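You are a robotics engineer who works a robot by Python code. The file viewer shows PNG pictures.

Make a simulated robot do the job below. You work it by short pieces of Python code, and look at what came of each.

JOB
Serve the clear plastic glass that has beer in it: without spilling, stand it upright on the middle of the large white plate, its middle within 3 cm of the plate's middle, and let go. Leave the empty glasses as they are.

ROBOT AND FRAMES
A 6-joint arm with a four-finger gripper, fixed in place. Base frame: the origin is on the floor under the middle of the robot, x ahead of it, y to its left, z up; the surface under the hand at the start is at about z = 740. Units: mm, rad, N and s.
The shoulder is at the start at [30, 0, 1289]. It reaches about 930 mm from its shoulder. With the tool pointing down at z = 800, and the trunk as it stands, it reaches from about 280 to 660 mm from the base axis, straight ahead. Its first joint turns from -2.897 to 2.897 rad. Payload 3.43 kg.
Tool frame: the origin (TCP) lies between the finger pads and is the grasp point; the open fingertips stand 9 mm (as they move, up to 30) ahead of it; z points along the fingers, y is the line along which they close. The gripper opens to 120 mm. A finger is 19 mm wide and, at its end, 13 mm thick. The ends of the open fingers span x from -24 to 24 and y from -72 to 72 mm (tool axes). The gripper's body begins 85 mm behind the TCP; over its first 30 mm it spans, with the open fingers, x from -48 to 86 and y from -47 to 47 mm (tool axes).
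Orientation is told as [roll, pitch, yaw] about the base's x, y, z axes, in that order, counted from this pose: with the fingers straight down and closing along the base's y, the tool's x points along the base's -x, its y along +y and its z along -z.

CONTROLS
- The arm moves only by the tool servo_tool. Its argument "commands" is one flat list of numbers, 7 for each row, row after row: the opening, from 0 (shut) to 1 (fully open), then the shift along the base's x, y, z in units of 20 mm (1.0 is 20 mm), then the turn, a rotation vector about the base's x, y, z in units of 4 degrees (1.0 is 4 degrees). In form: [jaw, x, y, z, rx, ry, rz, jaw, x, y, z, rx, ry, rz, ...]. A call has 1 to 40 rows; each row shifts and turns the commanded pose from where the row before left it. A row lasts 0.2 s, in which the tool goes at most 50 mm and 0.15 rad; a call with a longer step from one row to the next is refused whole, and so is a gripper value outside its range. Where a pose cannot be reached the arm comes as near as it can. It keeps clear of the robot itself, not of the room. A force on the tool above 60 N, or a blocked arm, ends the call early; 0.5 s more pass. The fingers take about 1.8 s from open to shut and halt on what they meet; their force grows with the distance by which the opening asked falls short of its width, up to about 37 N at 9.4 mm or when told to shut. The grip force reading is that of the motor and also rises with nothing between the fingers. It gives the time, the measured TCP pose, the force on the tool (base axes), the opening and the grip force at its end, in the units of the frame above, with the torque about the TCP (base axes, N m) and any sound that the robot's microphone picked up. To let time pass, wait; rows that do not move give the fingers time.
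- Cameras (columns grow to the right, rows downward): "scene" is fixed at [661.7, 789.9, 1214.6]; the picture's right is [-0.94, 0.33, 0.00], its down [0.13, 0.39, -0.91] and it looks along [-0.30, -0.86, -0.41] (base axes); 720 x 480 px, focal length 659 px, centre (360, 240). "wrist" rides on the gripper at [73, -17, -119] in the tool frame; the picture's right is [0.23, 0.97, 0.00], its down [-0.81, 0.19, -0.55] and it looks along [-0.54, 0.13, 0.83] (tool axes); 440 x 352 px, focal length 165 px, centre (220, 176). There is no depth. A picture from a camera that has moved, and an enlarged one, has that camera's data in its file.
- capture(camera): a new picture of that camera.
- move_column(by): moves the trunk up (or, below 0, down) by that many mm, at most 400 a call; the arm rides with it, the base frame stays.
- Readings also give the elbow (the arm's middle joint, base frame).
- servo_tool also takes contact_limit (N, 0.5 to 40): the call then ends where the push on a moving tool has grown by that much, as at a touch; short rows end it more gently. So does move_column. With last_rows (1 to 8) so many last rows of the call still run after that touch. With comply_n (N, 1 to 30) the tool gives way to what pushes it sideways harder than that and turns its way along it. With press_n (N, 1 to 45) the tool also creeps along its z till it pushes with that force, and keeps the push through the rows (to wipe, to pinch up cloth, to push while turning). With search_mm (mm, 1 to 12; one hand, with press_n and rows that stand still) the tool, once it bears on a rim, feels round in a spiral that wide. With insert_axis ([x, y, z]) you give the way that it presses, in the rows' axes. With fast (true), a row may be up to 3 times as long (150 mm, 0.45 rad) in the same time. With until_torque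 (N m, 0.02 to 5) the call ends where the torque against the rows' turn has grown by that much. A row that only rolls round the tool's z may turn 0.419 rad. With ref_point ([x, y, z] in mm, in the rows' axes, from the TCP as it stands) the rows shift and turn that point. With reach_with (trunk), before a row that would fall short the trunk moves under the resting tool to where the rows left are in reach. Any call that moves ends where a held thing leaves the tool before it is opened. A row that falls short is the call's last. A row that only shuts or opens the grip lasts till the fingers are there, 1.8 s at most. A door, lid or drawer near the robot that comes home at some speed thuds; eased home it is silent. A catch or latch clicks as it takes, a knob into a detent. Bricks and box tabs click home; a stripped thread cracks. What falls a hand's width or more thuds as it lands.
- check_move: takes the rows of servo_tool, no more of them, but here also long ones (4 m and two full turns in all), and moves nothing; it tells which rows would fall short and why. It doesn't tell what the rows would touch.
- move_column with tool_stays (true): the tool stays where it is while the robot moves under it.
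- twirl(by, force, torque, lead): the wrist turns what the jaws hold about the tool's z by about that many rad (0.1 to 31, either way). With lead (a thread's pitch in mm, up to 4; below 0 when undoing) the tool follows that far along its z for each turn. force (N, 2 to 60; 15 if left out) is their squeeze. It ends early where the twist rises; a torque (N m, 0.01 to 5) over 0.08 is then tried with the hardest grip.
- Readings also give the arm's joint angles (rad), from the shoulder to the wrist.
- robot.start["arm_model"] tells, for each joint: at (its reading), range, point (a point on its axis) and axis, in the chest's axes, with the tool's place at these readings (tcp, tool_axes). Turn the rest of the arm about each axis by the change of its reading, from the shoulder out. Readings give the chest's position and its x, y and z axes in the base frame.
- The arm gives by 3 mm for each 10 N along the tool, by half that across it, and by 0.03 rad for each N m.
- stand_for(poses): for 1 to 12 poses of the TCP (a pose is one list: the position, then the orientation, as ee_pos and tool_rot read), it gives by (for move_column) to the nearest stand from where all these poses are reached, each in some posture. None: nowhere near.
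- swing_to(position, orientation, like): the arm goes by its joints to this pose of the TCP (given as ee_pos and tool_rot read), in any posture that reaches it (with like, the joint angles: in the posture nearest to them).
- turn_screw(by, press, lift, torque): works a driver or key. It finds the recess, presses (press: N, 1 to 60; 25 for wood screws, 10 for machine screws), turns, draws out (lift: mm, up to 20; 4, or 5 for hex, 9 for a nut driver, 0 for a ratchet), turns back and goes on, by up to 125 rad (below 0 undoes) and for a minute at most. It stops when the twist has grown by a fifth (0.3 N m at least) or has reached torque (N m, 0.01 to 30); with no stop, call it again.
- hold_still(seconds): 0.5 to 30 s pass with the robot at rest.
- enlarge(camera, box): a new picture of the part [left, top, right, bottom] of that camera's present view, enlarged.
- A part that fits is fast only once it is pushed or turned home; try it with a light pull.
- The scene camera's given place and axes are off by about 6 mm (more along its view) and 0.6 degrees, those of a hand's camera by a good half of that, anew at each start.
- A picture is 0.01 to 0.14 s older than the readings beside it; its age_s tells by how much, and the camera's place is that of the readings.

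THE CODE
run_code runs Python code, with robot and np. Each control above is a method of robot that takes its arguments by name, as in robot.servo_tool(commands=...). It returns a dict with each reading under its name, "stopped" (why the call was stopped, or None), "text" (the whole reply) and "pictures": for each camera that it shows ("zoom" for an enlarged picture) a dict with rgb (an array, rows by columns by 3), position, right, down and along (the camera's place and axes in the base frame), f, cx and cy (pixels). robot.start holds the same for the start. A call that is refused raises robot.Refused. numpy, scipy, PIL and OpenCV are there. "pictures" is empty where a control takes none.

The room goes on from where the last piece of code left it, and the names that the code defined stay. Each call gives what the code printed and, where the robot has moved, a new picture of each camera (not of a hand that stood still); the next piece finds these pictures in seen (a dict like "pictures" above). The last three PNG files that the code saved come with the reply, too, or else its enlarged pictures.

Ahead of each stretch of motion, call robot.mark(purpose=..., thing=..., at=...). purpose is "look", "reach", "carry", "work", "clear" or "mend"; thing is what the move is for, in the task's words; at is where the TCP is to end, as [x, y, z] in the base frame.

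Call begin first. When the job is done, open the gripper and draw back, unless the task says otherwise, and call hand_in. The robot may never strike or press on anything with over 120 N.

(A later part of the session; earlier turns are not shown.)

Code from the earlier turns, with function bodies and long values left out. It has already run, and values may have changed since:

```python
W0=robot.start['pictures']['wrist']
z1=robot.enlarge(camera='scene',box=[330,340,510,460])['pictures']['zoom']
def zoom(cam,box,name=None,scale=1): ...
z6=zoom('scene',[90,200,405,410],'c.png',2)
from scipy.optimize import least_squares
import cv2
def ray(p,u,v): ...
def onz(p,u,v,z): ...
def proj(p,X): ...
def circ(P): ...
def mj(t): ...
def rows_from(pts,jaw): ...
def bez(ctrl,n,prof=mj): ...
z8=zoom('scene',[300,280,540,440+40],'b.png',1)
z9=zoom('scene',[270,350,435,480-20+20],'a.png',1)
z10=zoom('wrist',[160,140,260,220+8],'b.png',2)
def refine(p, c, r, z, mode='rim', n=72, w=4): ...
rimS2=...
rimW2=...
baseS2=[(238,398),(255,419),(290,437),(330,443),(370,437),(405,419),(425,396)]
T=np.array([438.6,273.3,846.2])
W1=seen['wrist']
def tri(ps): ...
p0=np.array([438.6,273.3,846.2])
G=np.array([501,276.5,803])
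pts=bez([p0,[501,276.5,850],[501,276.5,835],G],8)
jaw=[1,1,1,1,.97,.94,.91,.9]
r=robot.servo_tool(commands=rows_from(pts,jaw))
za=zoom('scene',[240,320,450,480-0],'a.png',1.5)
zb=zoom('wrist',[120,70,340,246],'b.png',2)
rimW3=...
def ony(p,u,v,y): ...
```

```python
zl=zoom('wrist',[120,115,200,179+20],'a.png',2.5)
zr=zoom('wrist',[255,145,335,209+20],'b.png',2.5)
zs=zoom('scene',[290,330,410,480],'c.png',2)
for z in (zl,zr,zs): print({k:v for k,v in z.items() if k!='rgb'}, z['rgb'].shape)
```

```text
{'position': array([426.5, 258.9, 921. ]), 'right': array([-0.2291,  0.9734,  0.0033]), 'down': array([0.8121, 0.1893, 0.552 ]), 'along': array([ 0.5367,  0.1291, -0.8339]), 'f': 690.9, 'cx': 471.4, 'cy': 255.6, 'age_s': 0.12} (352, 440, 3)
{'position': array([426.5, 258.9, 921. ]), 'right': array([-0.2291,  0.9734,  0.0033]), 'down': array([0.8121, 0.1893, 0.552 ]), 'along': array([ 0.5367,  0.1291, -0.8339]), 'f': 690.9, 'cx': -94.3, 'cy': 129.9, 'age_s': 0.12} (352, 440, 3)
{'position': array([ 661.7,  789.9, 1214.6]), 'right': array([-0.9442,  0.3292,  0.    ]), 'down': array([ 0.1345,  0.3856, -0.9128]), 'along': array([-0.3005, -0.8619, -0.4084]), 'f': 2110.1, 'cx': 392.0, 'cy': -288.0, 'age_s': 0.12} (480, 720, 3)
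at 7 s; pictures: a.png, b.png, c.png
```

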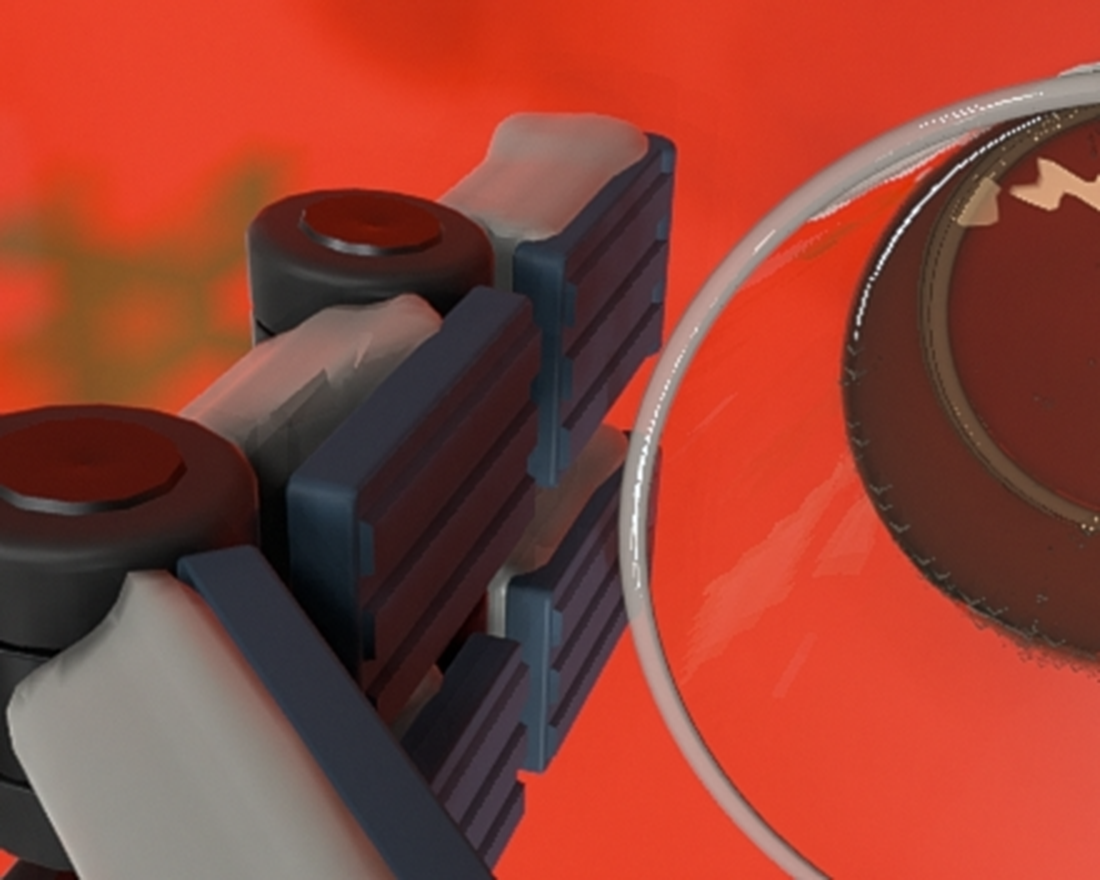

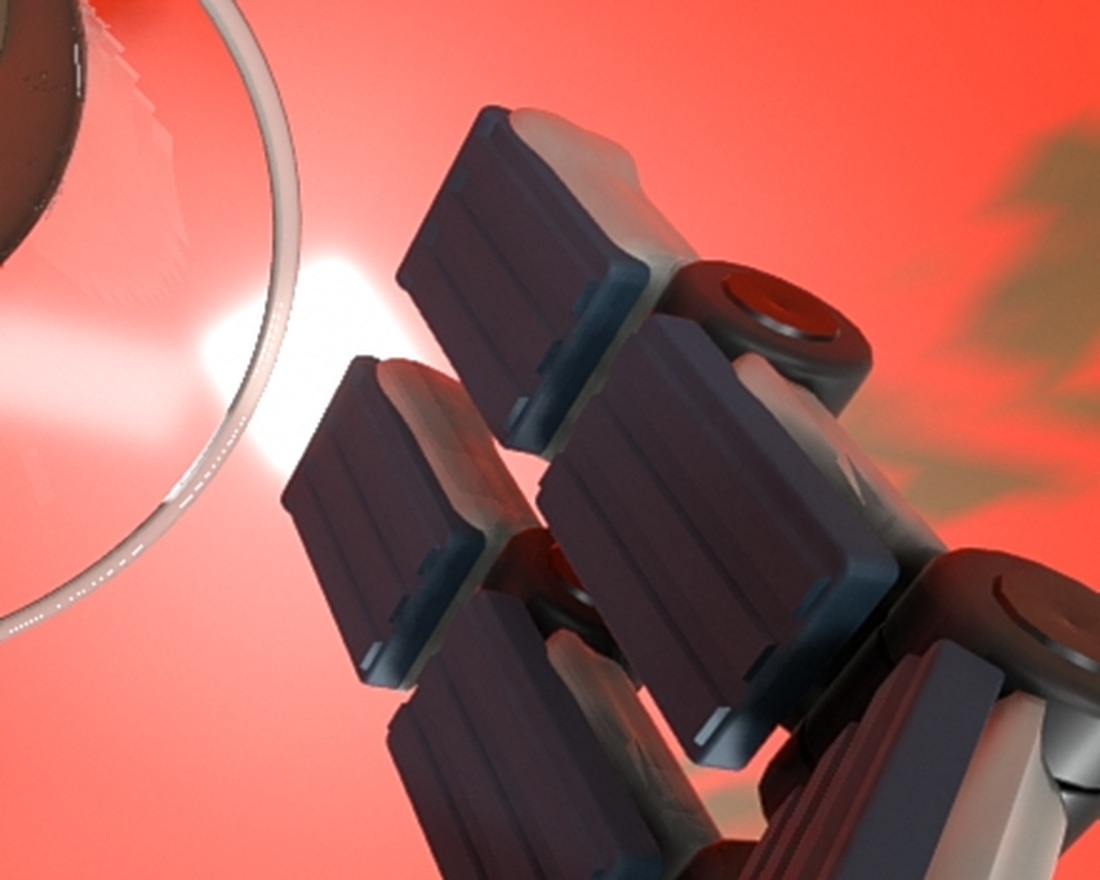

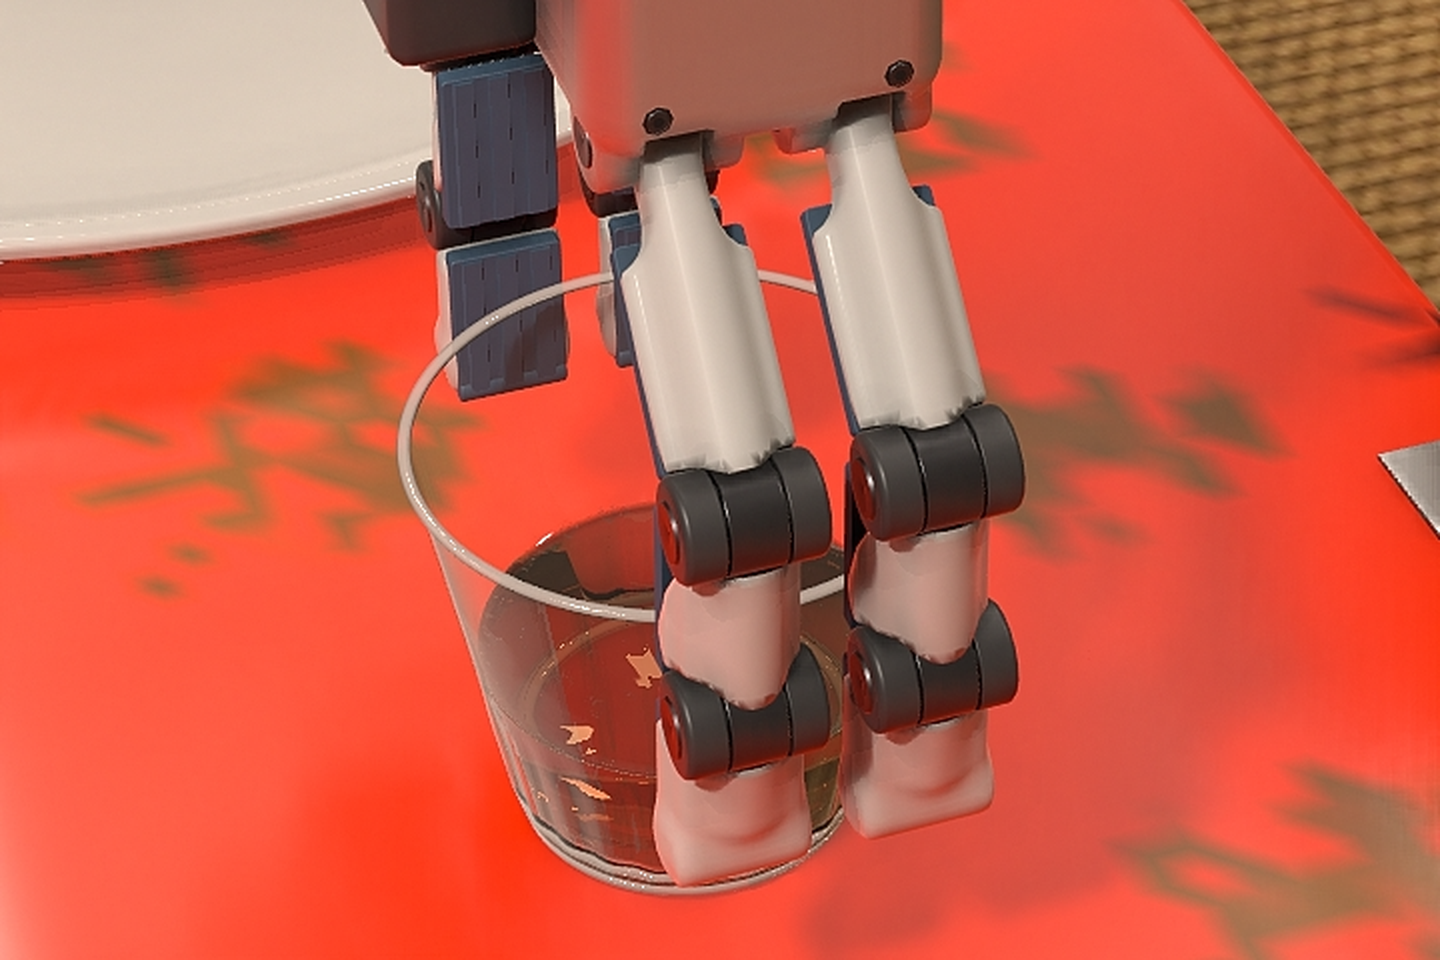

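```python
from scipy.spatial.transform import Rotation as R
obsL=[((675,148),-24,0),((660,350),-5,0),((563,258),-24,1),((556,482),-5,1),((548,592),5,1),((545,770),24,1)]
obsR=[((483,110),-24,0),((397,278),-5,0),((612,272),-24,1),((505,445),-5,1),((356,358),5,0),((281,500),24,0),((455,535),5,1),((362,682),24,1)]
def res(x,rot=False):
    c=x[:3];L=x[3];Rm=R.from_rotvec(x[4:7]).as_matrix() if rot else np.eye(3);o=[]
    for p,ob,s in ((zl,obsL,-1),(zr,obsR,1)):
        for uv,xx,k in ob:
            X=c+Rm@np.array([xx,s*53.9,k*L]);o+=list(proj(p,X)[0]-np.array(uv)/2.5)
    return np.array(o)
f=least_squares(res,[500,276,785,30]);print(f.x,np.std(f.fun))
f=least_squares(res,[500,276,785,30,0,0,0],args=(True,));print(f.x,np.std(f.fun))
# far pad by triangulation scene x wrist
print(tri([(zs,452/2,263/2),(zl,545/2.5,770/2.5)]),tri([(zs,559/2,243/2),(zl,548/2.5,592/2.5)]))
for y in (222,226,230): print([ony(zs,u/2,v/2,y).round(1) for u,v in [(462,401),(567,378),(452,263),(559,243)]])
for y in (342,346,350): print([ony(zs,u/2,v/2,y).round(1) for u,v in [(680,886),(812,850),(868,839),(993,805)]])
```

```text
[501.12689014 283.14712036 783.34914996  25.93611501] 4.030675510061427
[5.01230012e+02 2.83186248e+02 7.82565997e+02 2.62009872e+01
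 2.60828349e-02 1.37532527e-02 9.04979048e-03] 3.6716820861506045
[524.02087038 228.59695807 806.96587928] [505.98834127 228.45372598 806.85654186]
[array([521.2, 222. , 773.4]), array([502.8, 222. , 773.6]), array([522. , 222. , 801.6]), array([503.6, 222. , 801.3])]
[array([522.2, 226. , 776.5]), array([503.9, 226. , 776.7]), array([523. , 226. , 804.5]), array([504.7, 226. , 804.2])]
[array([523.2, 230. , 779.7]), array([505. , 230. , 779.8]), array([524. , 230. , 807.4]), array([505.8, 230. , 807.1])]
[array([521.4, 342. , 773.9]), array([501.2, 342. , 774.4]), array([492.6, 342. , 773.9]), array([472.9, 342. , 774.4])]
[array([522.7, 346. , 777.8]), array([502.7, 346. , 778.4]), array([494.1, 346. , 777.8]), array([474.6, 346. , 778.3])]
[array([523.9, 350. , 781.8]), array([504.1, 350. , 782.3]), array([495.6, 350. , 781.7]), array([476.3, 350. , 782.2])]
at 7 s; pictures: none, as the robot has not moved
```

```python
sh=np.array([0.4,-6.8,6.0])/20
cmd=[]
for j,w in [(.87,.3),(.84,.4),(.81,.3),(.78,0),(.75,0),(.718,0),(.718,0),(.718,0)]:
    cmd+=[j,*(sh*w),0,0,0]
robot.mark(purpose='reach',thing='clear plastic glass with beer',at=[500.7,269.4,806.7])
r=robot.servo_tool(commands=[float(x) for x in cmd]);print(r['text'])
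za=zoom('scene',[240,320,450,480-0],'a.png',1.5)
zb=zoom('wrist',[120,70,340,246],'b.png',2)
```

```text
time_s: 9.7
ee_pos: [500.0, 269.9, 806.6]
tool_rot: [0.001, 0.001, 0.0]
contact_force: [0.2, -0.6, 0.5]
mean force: [0.2, -0.17, 0.49]
torque: [-0.03, -0.02, 0.02]
finger_gap: 86.0
finger_force: 1.3
joint angles: [-0.52, 1.365, 0.0, 1.281, 0.002, 0.494, 0.518]
elbow: [336.8, 173.4, 1323.3]
joints allow a turn about the tool's z of: [2.443, -3.491]
trunk travel left (down, up): [-200.0, 240.0]
chest position: [0.9, -0.8, 1288.2]
chest axes: [[1.0, 0.0, 0.0], [0.0, 1.0, 0.0], [0.0, 0.0, 1.0]]
at 10 s; pictures: scene, wrist, a.png, b.png
```

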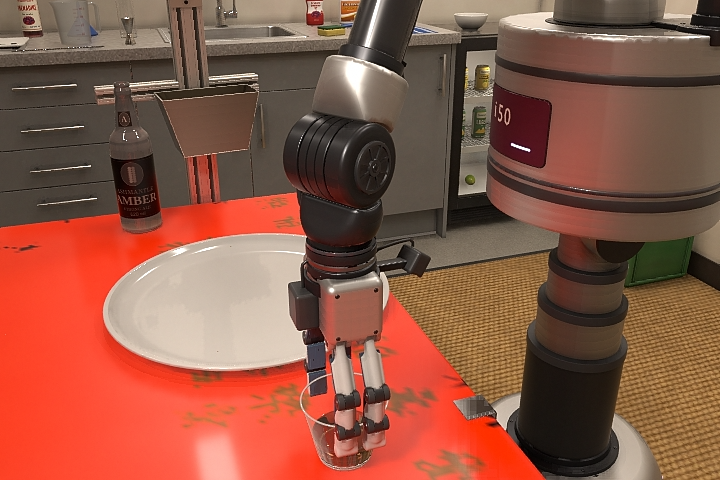

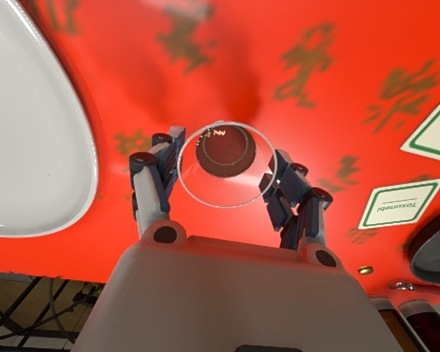

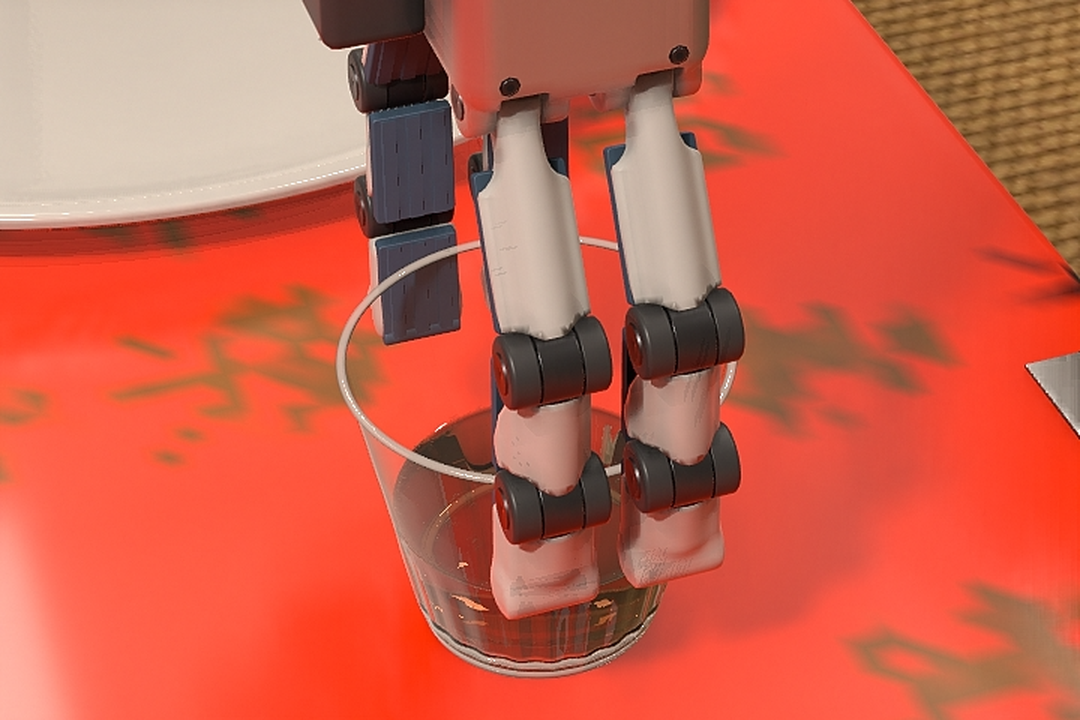

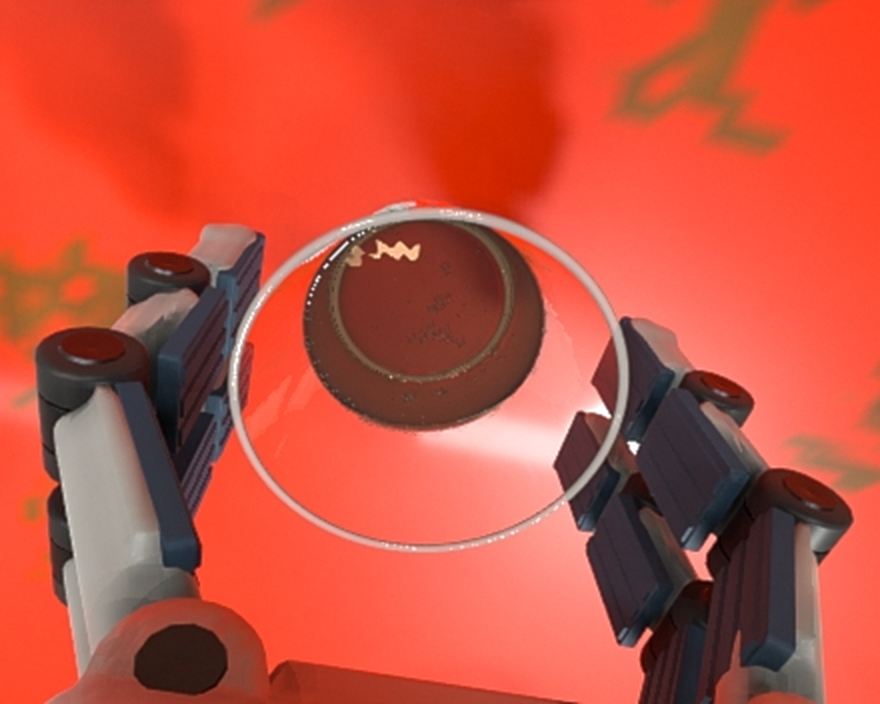

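```python
J=0.69
r=robot.servo_tool(commands=[J,0,0,0,0,0,0]*3);print(r['text'])
za=zoom('scene',[240,320,450,480-0],'a.png',1.5)
zb=zoom('wrist',[120,70,340,246],'b.png',2)
```

```text
time_s: 10.7
ee_pos: [500.1, 269.9, 807.0]
tool_rot: [0.001, 0.001, 0.0]
contact_force: [0.4, -0.5, 0.5]
mean force: [0.17, -0.11, 0.84]
torque: [-0.01, 0.01, -0.02]
finger_gap: 85.0
finger_force: 5.0
joint angles: [-0.52, 1.363, 0.0, 1.283, 0.002, 0.496, 0.518]
elbow: [336.8, 173.4, 1323.3]
joints allow a turn about the tool's z of: [2.443, -3.491]
trunk travel left (down, up): [-200.0, 240.0]
chest position: [0.9, -0.8, 1288.2]
chest axes: [[1.0, 0.0, 0.0], [0.0, 1.0, 0.0], [0.0, 0.0, 1.0]]
at 11 s; pictures: scene, wrist, a.png, b.png
```

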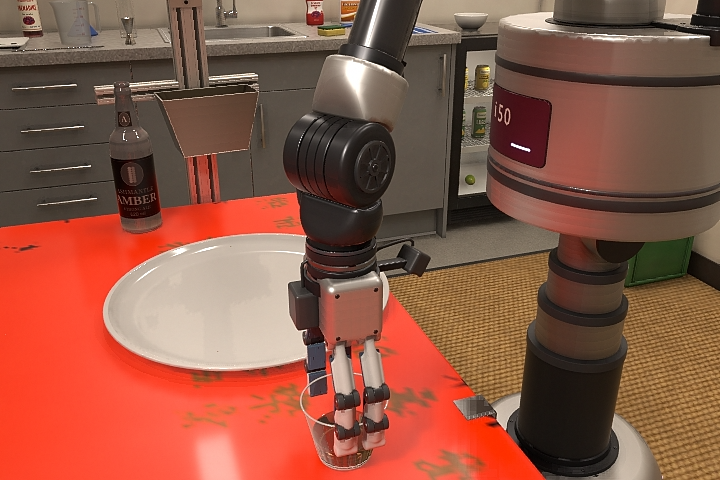

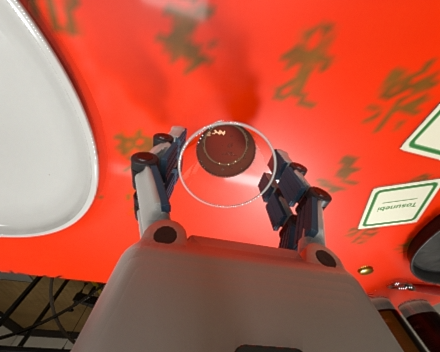

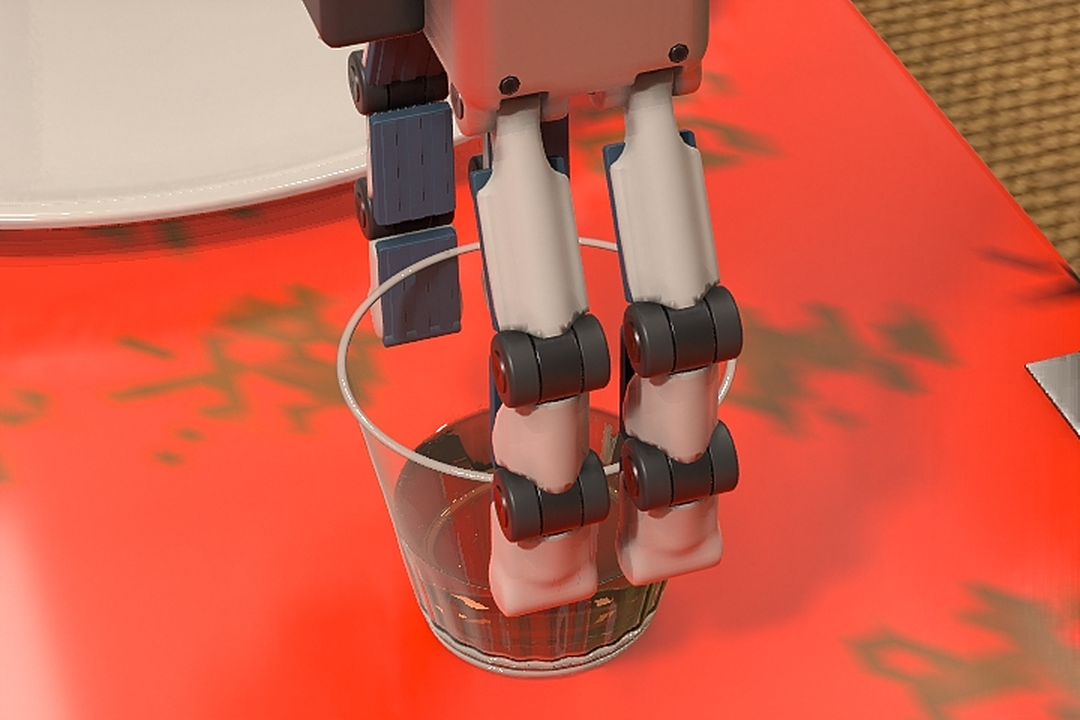

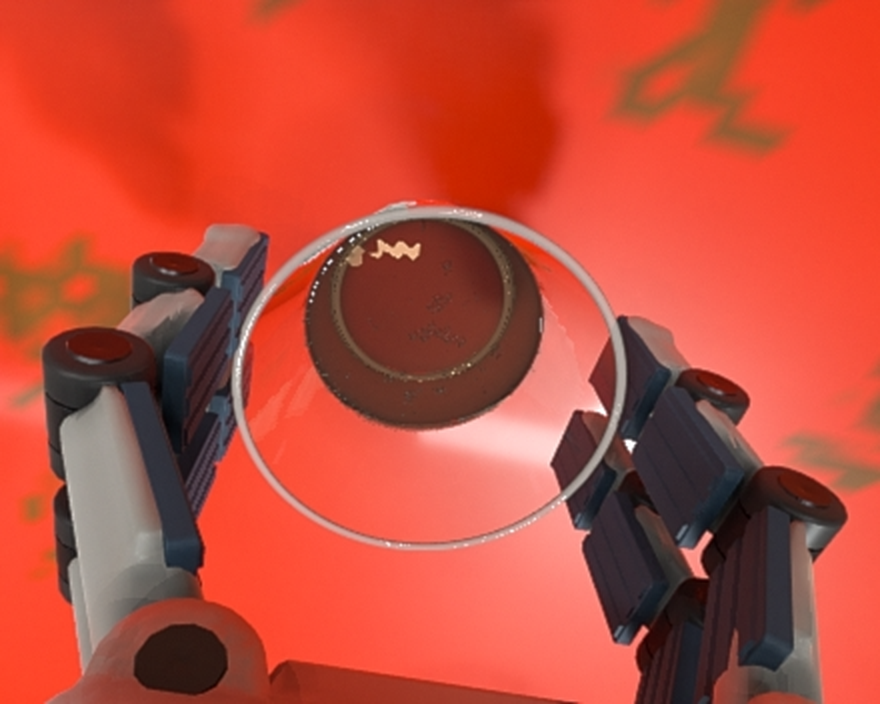

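```python
from scipy.ndimage import map_coordinates
W2=seen['wrist'];S2=seen['scene']
zp=zoom('scene',[90,200,405,410])
def edge(p,c,r,z,w=22,n=180,excl=None):
    img=p['rgb'].astype(float);g=(img[...,1]+img[...,2])/(2*img[...,0]+1)
    H,Wd=g.shape;out=[]
    for a in np.linspace(0,2*np.pi,n,endpoint=False):
        rr=np.linspace(r-w,r+w,177)
        X=np.c_[c[0]+rr*np.cos(a),c[1]+rr*np.sin(a),np.full(177,z)]
        if ((X-p['position'])@p['along']).min()<20: continue
        uv=proj(p,X)
        if uv.min()<2 or uv[:,0].max()>Wd-2 or uv[:,1].max()>H-2: continue
        s=map_coordinates(g,[uv[:,1]-.5,uv[:,0]-.5],order=1)
        v=map_coordinates(img[...,1],[uv[:,1]-.5,uv[:,0]-.5],order=1)
        if s[:20].min()<.75 or s[-15:].max()>.45 or v[:20].min()<110: continue
        k=np.argmax(s<.58)
        if s[k:].max()>.6: continue
        out.append(uv[k])
    return np.array(out)
views=[(z6,),(zp,),(W0,),(W1,),(W2,)]
E=[(v[0],edge(v[0],(532,-70),204,755)) for v in views]
for p,e in E:
    print(len(e),[ (z,)+tuple(np.round(np.hstack(circ([onz(p,*q,z) for q in e])),1)) for z in (750,755,760)])
def resp(x):
    return np.concatenate([np.linalg.norm(np.array([onz(p,*q,x[2])[:2] for q in e])-x[:2],axis=1)-x[3] for p,e in E])
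f=least_squares(resp,[532,-70,755,204],loss='soft_l1');print(f.x,np.std(f.fun))
```

```text
116 [(750, np.float64(531.8), np.float64(-76.9), np.float64(205.5), np.float64(0.4)), (755, np.float64(533.2), np.float64(-67.6), np.float64(203.3), np.float64(0.4)), (760, np.float64(534.6), np.float64(-58.3), np.float64(201.1), np.float64(0.4))]
95 [(750, np.float64(531.0), np.float64(-76.7), np.float64(206.0), np.float64(0.3)), (755, np.float64(532.4), np.float64(-67.4), np.float64(203.8), np.float64(0.3)), (760, np.float64(533.8), np.float64(-58.1), np.float64(201.6), np.float64(0.3))]
50 [(750, np.float64(535.3), np.float64(-72.9), np.float64(206.9), np.float64(0.3)), (755, np.float64(533.4), np.float64(-68.7), np.float64(203.3), np.float64(0.3)), (760, np.float64(531.5), np.float64(-64.4), np.float64(199.8), np.float64(0.3))]
43 [(750, np.float64(538.8), np.float64(-74.9), np.float64(208.4), np.float64(0.2)), (755, np.float64(534.7), np.float64(-67.1), np.float64(203.5), np.float64(0.2)), (760, np.float64(530.6), np.float64(-59.3), np.float64(198.6), np.float64(0.2))]
53 [(750, np.float64(537.6), np.float64(-77.8), np.float64(209.6), np.float64(0.1)), (755, np.float64(534.5), np.float64(-68.4), np.float64(203.6), np.float64(0.1)), (760, np.float64(531.3), np.float64(-59.0), np.float64(197.7), np.float64(0.1))]
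[533.68418747 -67.01504334 755.40609569 203.0079085 ] 0.6344497615292903
at 11 s; pictures: 032_zoom.png
```

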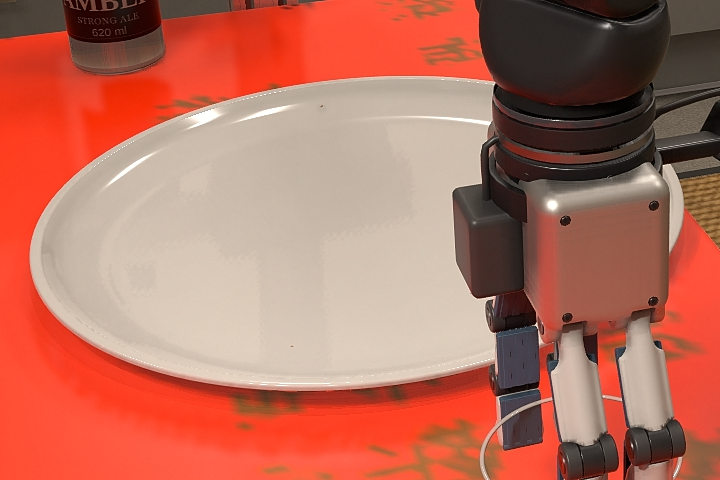

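```python
p0=np.array([500.1,269.9,807.0])
P=np.array([533.0,-73.5,812.0])
robot.mark(purpose='carry',thing='clear plastic glass with beer',at=P.tolist())
pts=bez([p0,p0+[0,0,35],p0+[1,-12,55]],7)
r=robot.servo_tool(commands=rows_from(pts,J));print(r['text'])
za=zoom('scene',[240,280,450,480-20],'a.png',1.5)
zb=zoom('wrist',[120,70,340,246],'b.png',2)
```

```text
time_s: 12.4
ee_pos: [500.3, 258.9, 863.2]
tool_rot: [0.001, 0.001, 0.0]
contact_force: [0.6, 0.4, -0.8]
torque: [-0.02, -0.01, 0.04]
finger_gap: 85.0
finger_force: 4.8
joint angles: [-0.503, 1.215, 0.0, 1.414, 0.003, 0.511, 0.499]
elbow: [333.2, 168.6, 1378.1]
joints allow a turn about the tool's z of: [2.443, -3.491]
trunk travel left (down, up): [-200.0, 240.0]
chest position: [1.0, -0.9, 1288.1]
chest axes: [[1.0, 0.0, -0.0001], [0.0, 1.0, 0.0001], [0.0001, -0.0001, 1.0]]
at 12 s; pictures: scene, wrist, a.png, b.png
```

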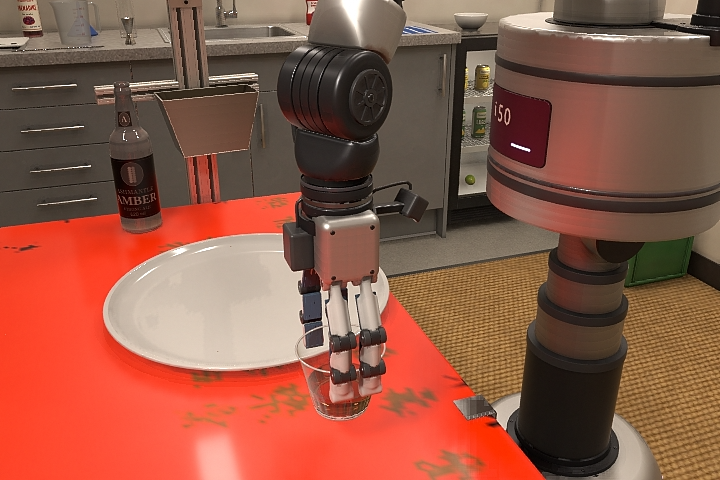

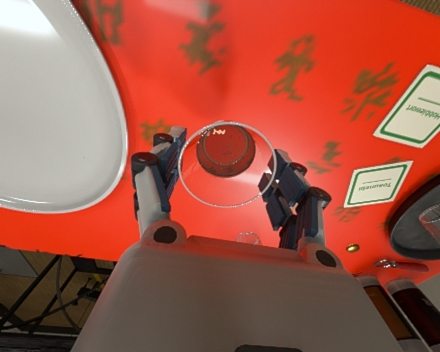

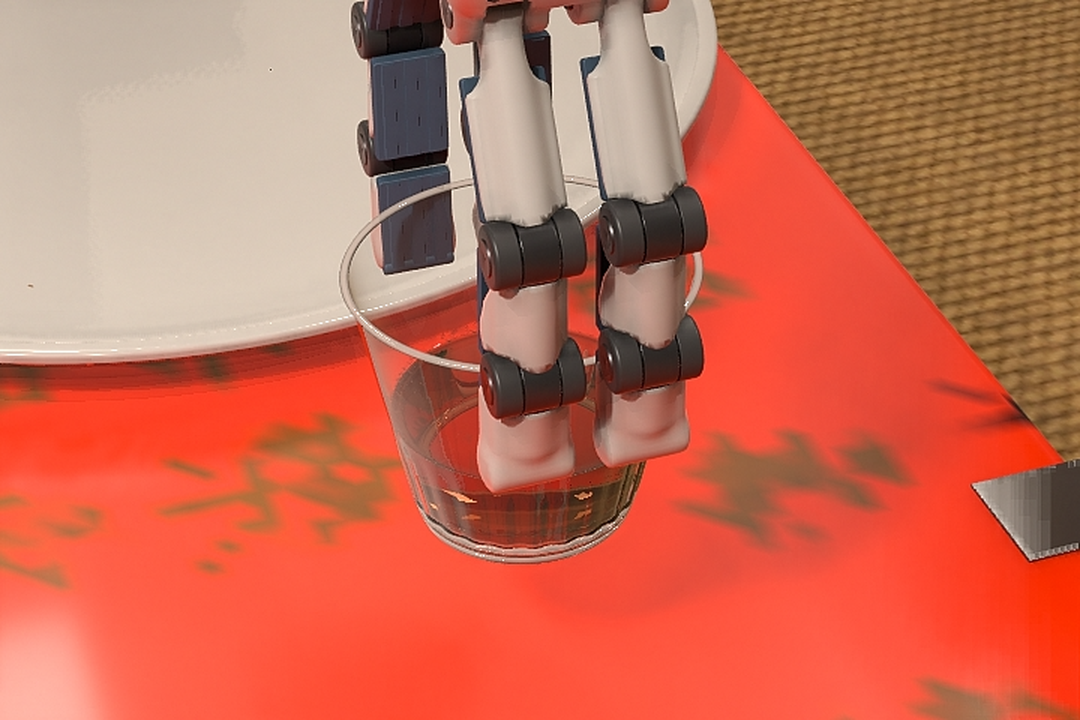

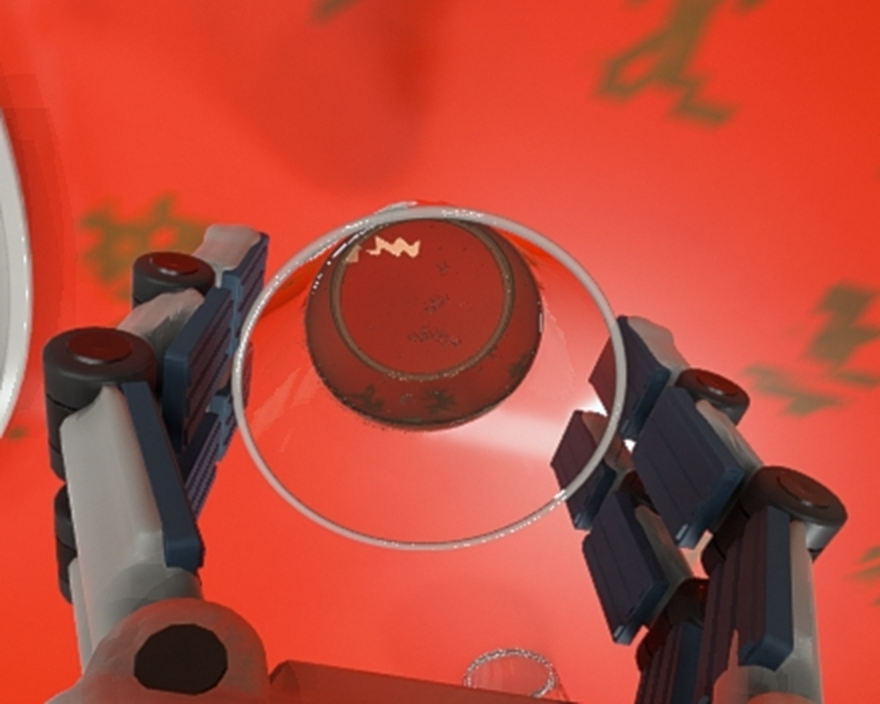

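```python
p0=np.array(r['ee_pos'])
pts=bez([p0,[515,120,872],[533,-65,872],[533,-73.5,832]],17)
print(np.round(np.linalg.norm(np.diff(pts,axis=0),axis=1)))
cmd=rows_from(pts,J)
print(robot.check_move(commands=cmd)['text'])
r=robot.servo_tool(commands=cmd);print(r['text'])
za=zoom('scene',[90,190,405,400],'a.png',1.5)
zb=zoom('wrist',[120,70,340,246],'b.png',2)
```

```text
[ 4. 12. 19. 25. 31. 34. 36. 36. 34. 31. 25. 20. 14. 10.  6.  4.  1.]
every row is in reach
time_s: 16.2
ee_pos: [533.7, -74.1, 831.5]
tool_rot: [0.001, 0.001, 0.0]
contact_force: [0.9, 0.5, -1.6]
torque: [0.01, -0.02, 0.03]
finger_gap: 85.0
finger_force: 4.9
joint angles: [0.148, 1.25, 0.0, 1.491, 0.005, 0.401, -0.152]
elbow: [375.4, -50.3, 1364.9]
joints allow a turn about the tool's z of: [3.142, -2.793]
trunk travel left (down, up): [-200.0, 240.0]
chest position: [1.0, -0.8, 1288.1]
chest axes: [[1.0, 0.0, -0.0001], [0.0, 1.0, 0.0], [0.0001, 0.0, 1.0]]
at 16 s; pictures: scene, wrist, a.png, b.png
```

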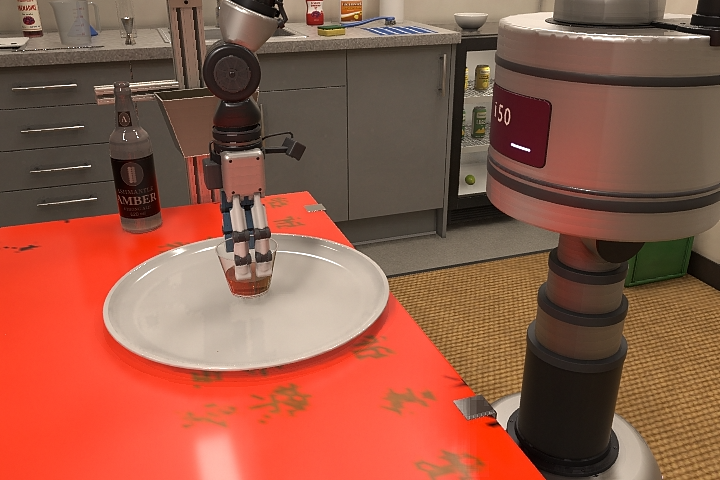

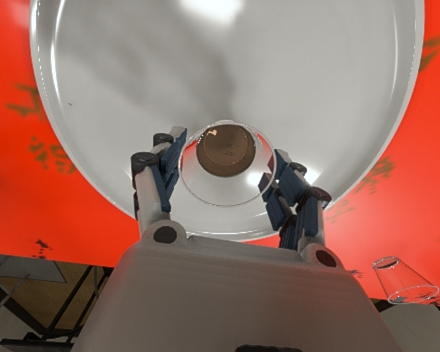

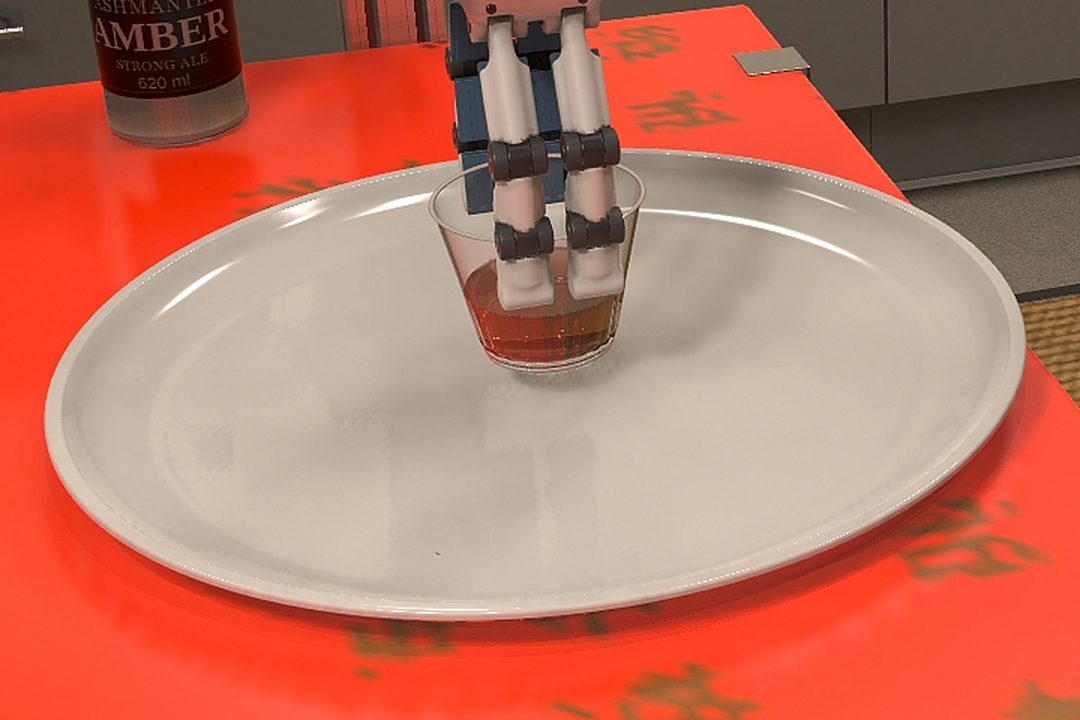

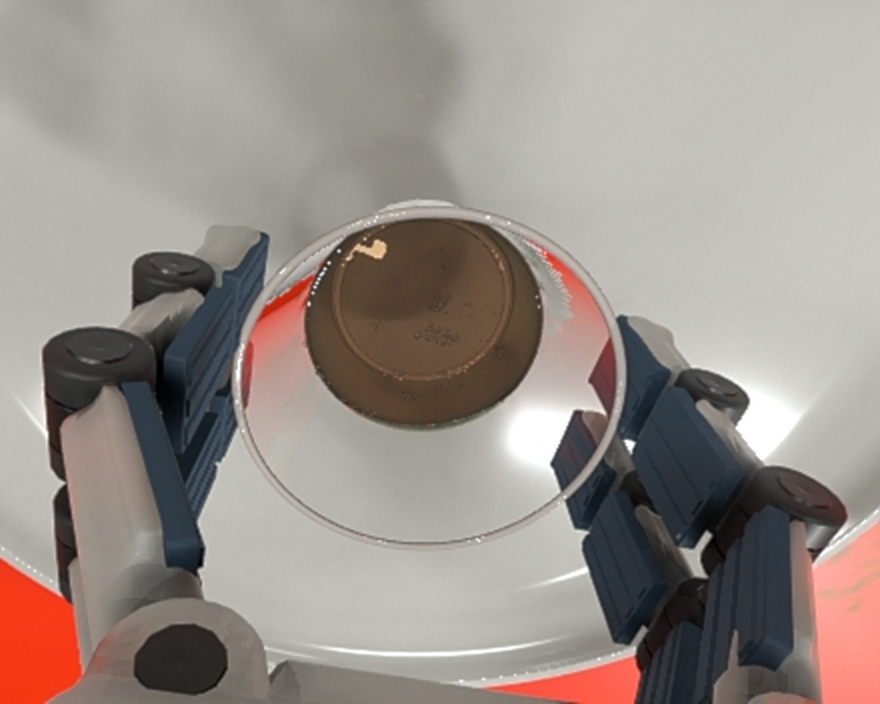

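```python
W3=seen['wrist'];e=edge(W3,(533,-68),203,755)
c,rad,sd=circ([onz(W3,*q,755.3) for q in e]);print(len(e),c,rad,sd)
g=circ([onz(zb,u/2,v/2,801+24.5) for u,v in [(236,385),(255,310),(330,237),(430,213),(530,237),(600,300),(621,370),(600,450),(520,521),(420,546),(320,518),(255,450)]]);print(g)
if np.linalg.norm(c-g[0])<8:
    cmd=[]
    for d in [3,4,3,2,2,2,2,2,2,2,2]: cmd+=[J,0,0,-d/20,0,0,0]
    r=robot.servo_tool(commands=cmd,contact_limit=2.0);print(r['text'])
    za=zoom('scene',[180,215,330,315],'a.png',1.5)
    zb=zoom('wrist',[120,70,340,246],'b.png',2)
```

```text
56 [536.28571106 -66.9870393 ] 206.99541497554935 1.2830253436593386
(array([534.66607698, -67.81051661]), np.float64(42.55160861368481), np.float64(0.27746556222183427))
time_s: 18.5
ee_pos: [533.6, -74.8, 814.3]
tool_rot: [0.001, -0.001, 0.0]
contact_force: [-0.4, -0.9, -0.1]
torque: [0.0, -0.04, -0.02]
finger_gap: 85.0
finger_force: 5.5
joint angles: [0.148, 1.297, 0.0, 1.45, 0.005, 0.393, -0.152]
elbow: [379.8, -54.3, 1349.8]
joints allow a turn about the tool's z of: [3.142, -2.793]
trunk travel left (down, up): [-200.0, 240.0]
chest position: [0.8, -0.8, 1288.1]
chest axes: [[1.0, 0.0, 0.0001], [0.0, 1.0, 0.0], [-0.0001, 0.0, 1.0]]
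stopped in row 9: the force on the tool changed by as much as was asked; the commanded pose now lies on the row's line, as far along as the tool got
at 18 s; pictures: scene, wrist, a.png, b.png
```

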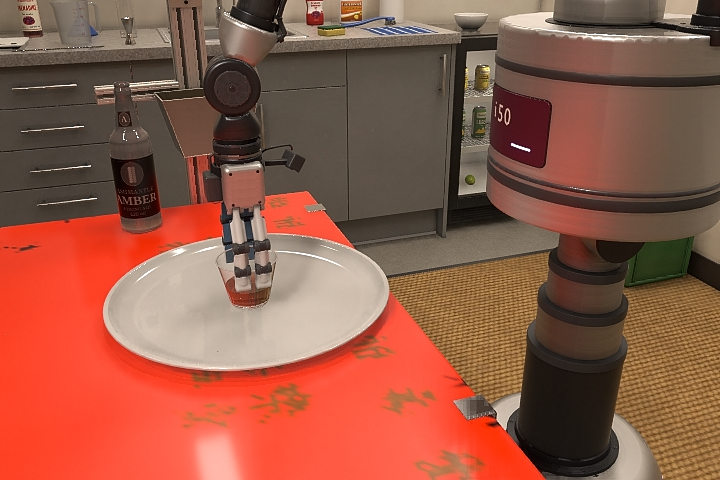

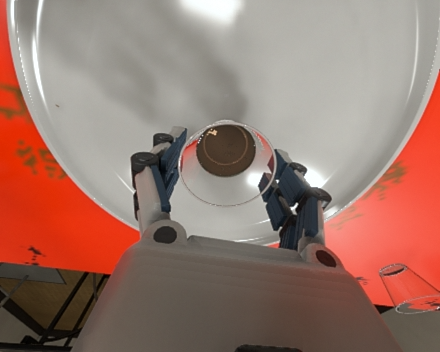

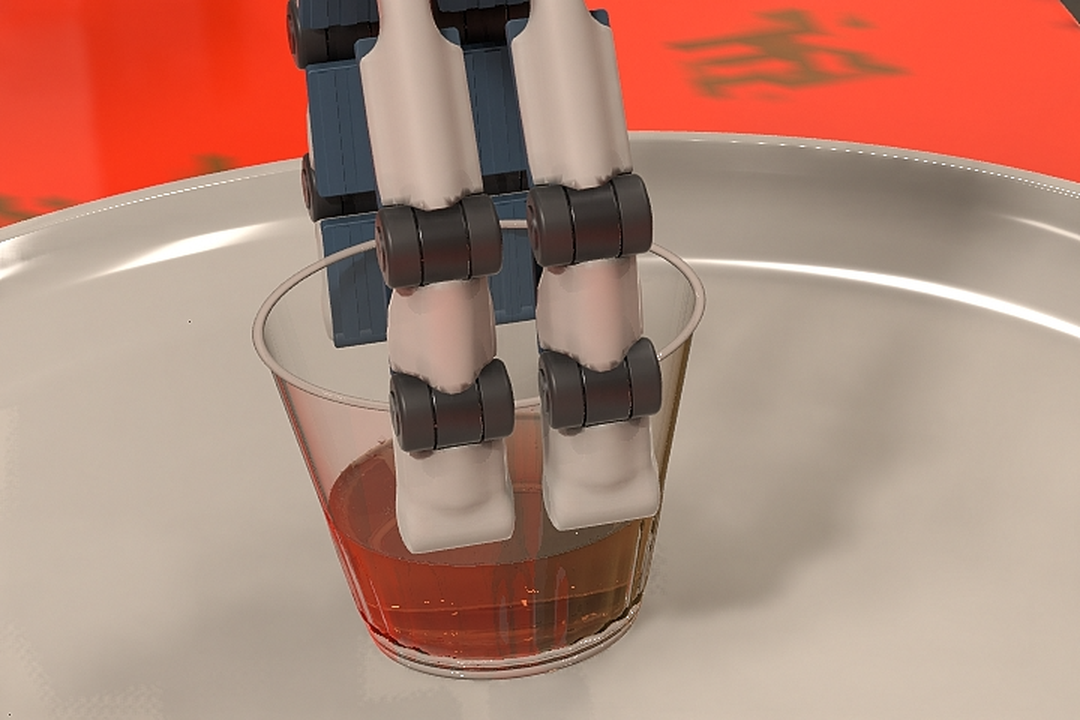

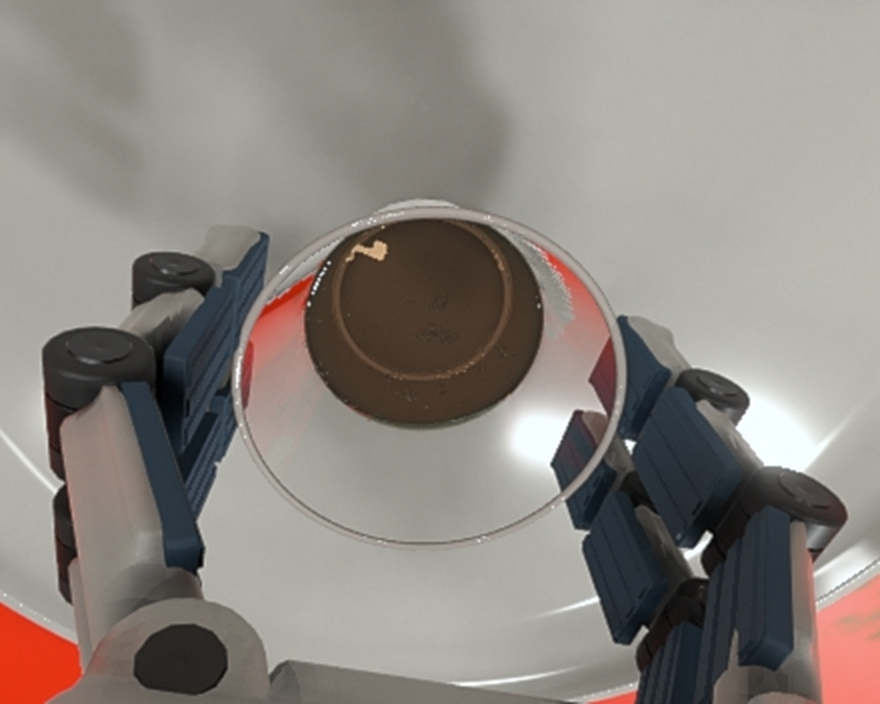

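```python
p0=np.array(r['ee_pos']);U=p0+[0,0,125]
robot.mark(purpose='clear',thing='clear plastic glass with beer',at=U.tolist())
cmd=[.75,0,0,0,0,0,0,.9,0,0,0,0,0,0]+rows_from(bez([p0,U],8),1.0)
r=robot.servo_tool(commands=cmd);print(r['text'])
za=zoom('scene',[180,225,330,325],'a.png',1.5)
zb=zoom('wrist',[120,40,340,216],'b.png',2)
```

```text
time_s: 21.3
ee_pos: [536.4, -73.7, 937.8]
tool_rot: [0.001, -0.001, 0.0]
contact_force: [0.2, -0.2, 0.8]
torque: [-0.03, -0.05, 0.04]
finger_gap: 120.1
finger_force: 0.0
joint angles: [0.147, 0.991, 0.0, 1.634, 0.003, 0.515, -0.148]
elbow: [342.9, -43.6, 1449.5]
joints allow a turn about the tool's z of: [3.142, -2.793]
trunk travel left (down, up): [-200.0, 240.0]
chest position: [0.8, -0.8, 1288.1]
chest axes: [[1.0, 0.0, 0.0001], [0.0, 1.0, 0.0], [-0.0001, 0.0, 1.0]]
at 21 s; pictures: scene, wrist, a.png, b.png
```

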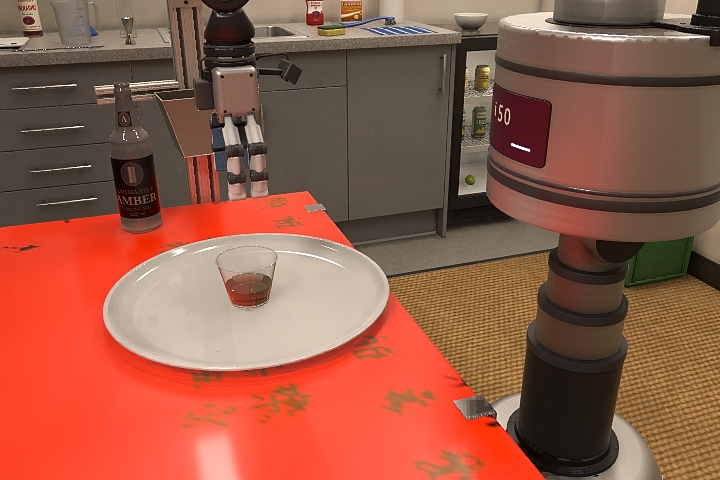

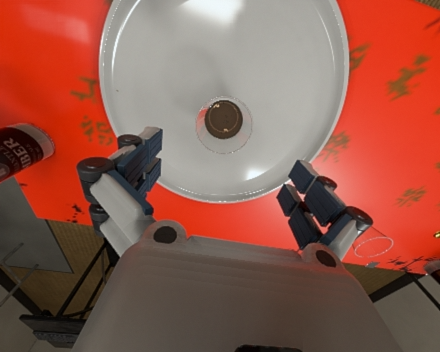

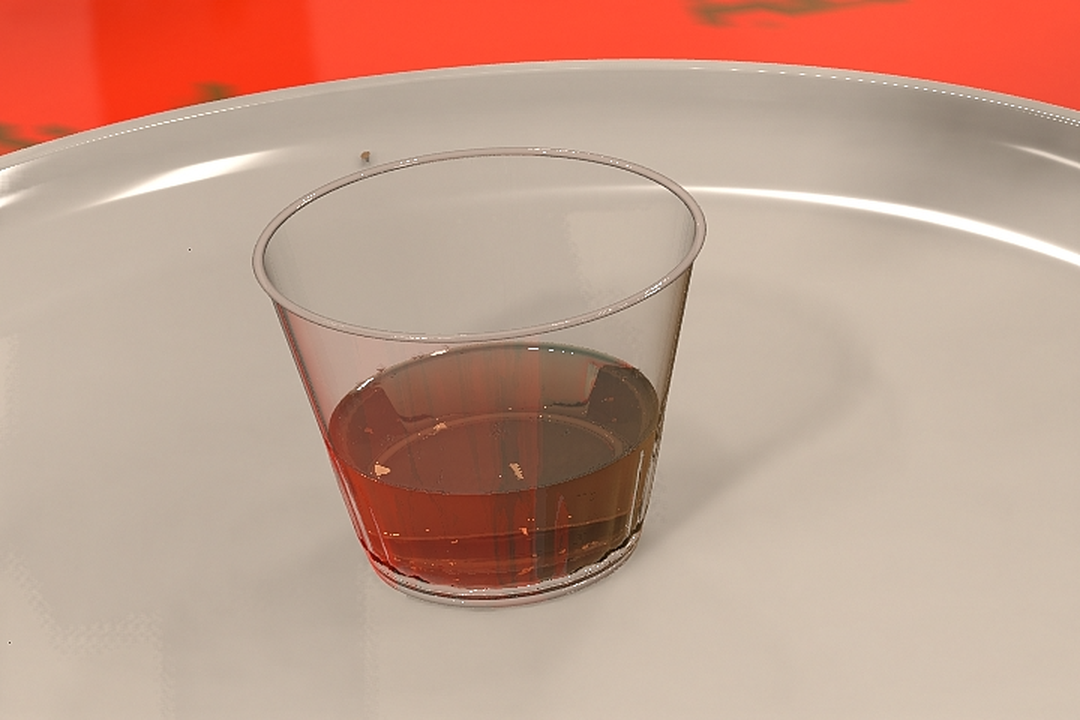

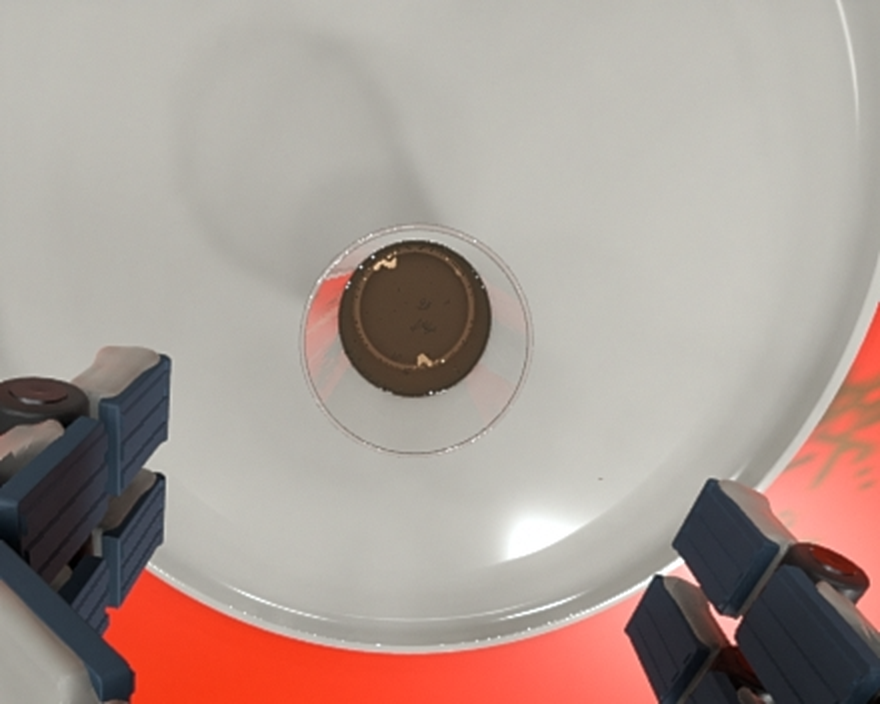

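```python
W4=seen['wrist'];e=edge(W4,(533,-68),203,755)
print(len(e),circ([onz(W4,*q,755.3) for q in e]))
print(circ([onz(zb,u/2,v/2,808.3) for u,v in [(303,340),(335,260),(418,226),(500,260),(531,340),(498,420),(415,455),(335,420)]]))
print(circ([onz(za,u/1.5,v/1.5,808.3) for u,v in [(258,262),(310,198),(420,159),(530,152),(640,171),(701,228),(650,293),(540,330),(440,337),(320,318)]]))
S4=seen['scene'];e=edge(S4,(533,-68),203,755);print(len(e),circ([onz(S4,*q,755.3) for q in e]))
```

```text
85 (array([534.51965869, -65.33272871]), np.float64(205.54664588128065), np.float64(0.39450171511350873))
(array([534.9890737, -65.3010483]), np.float64(43.11671984340245), np.float64(0.21557984827341298))
(array([535.50131363, -59.91545927]), np.float64(42.618226687000266), np.float64(0.37396404007436174))
148 (array([532.76700042, -67.40688186]), np.float64(203.31878677065427), np.float64(0.5695878332473743))
at 21 s; pictures: none, as the robot has not moved
```

Request:
hand_in()

```text
Handed in.
```

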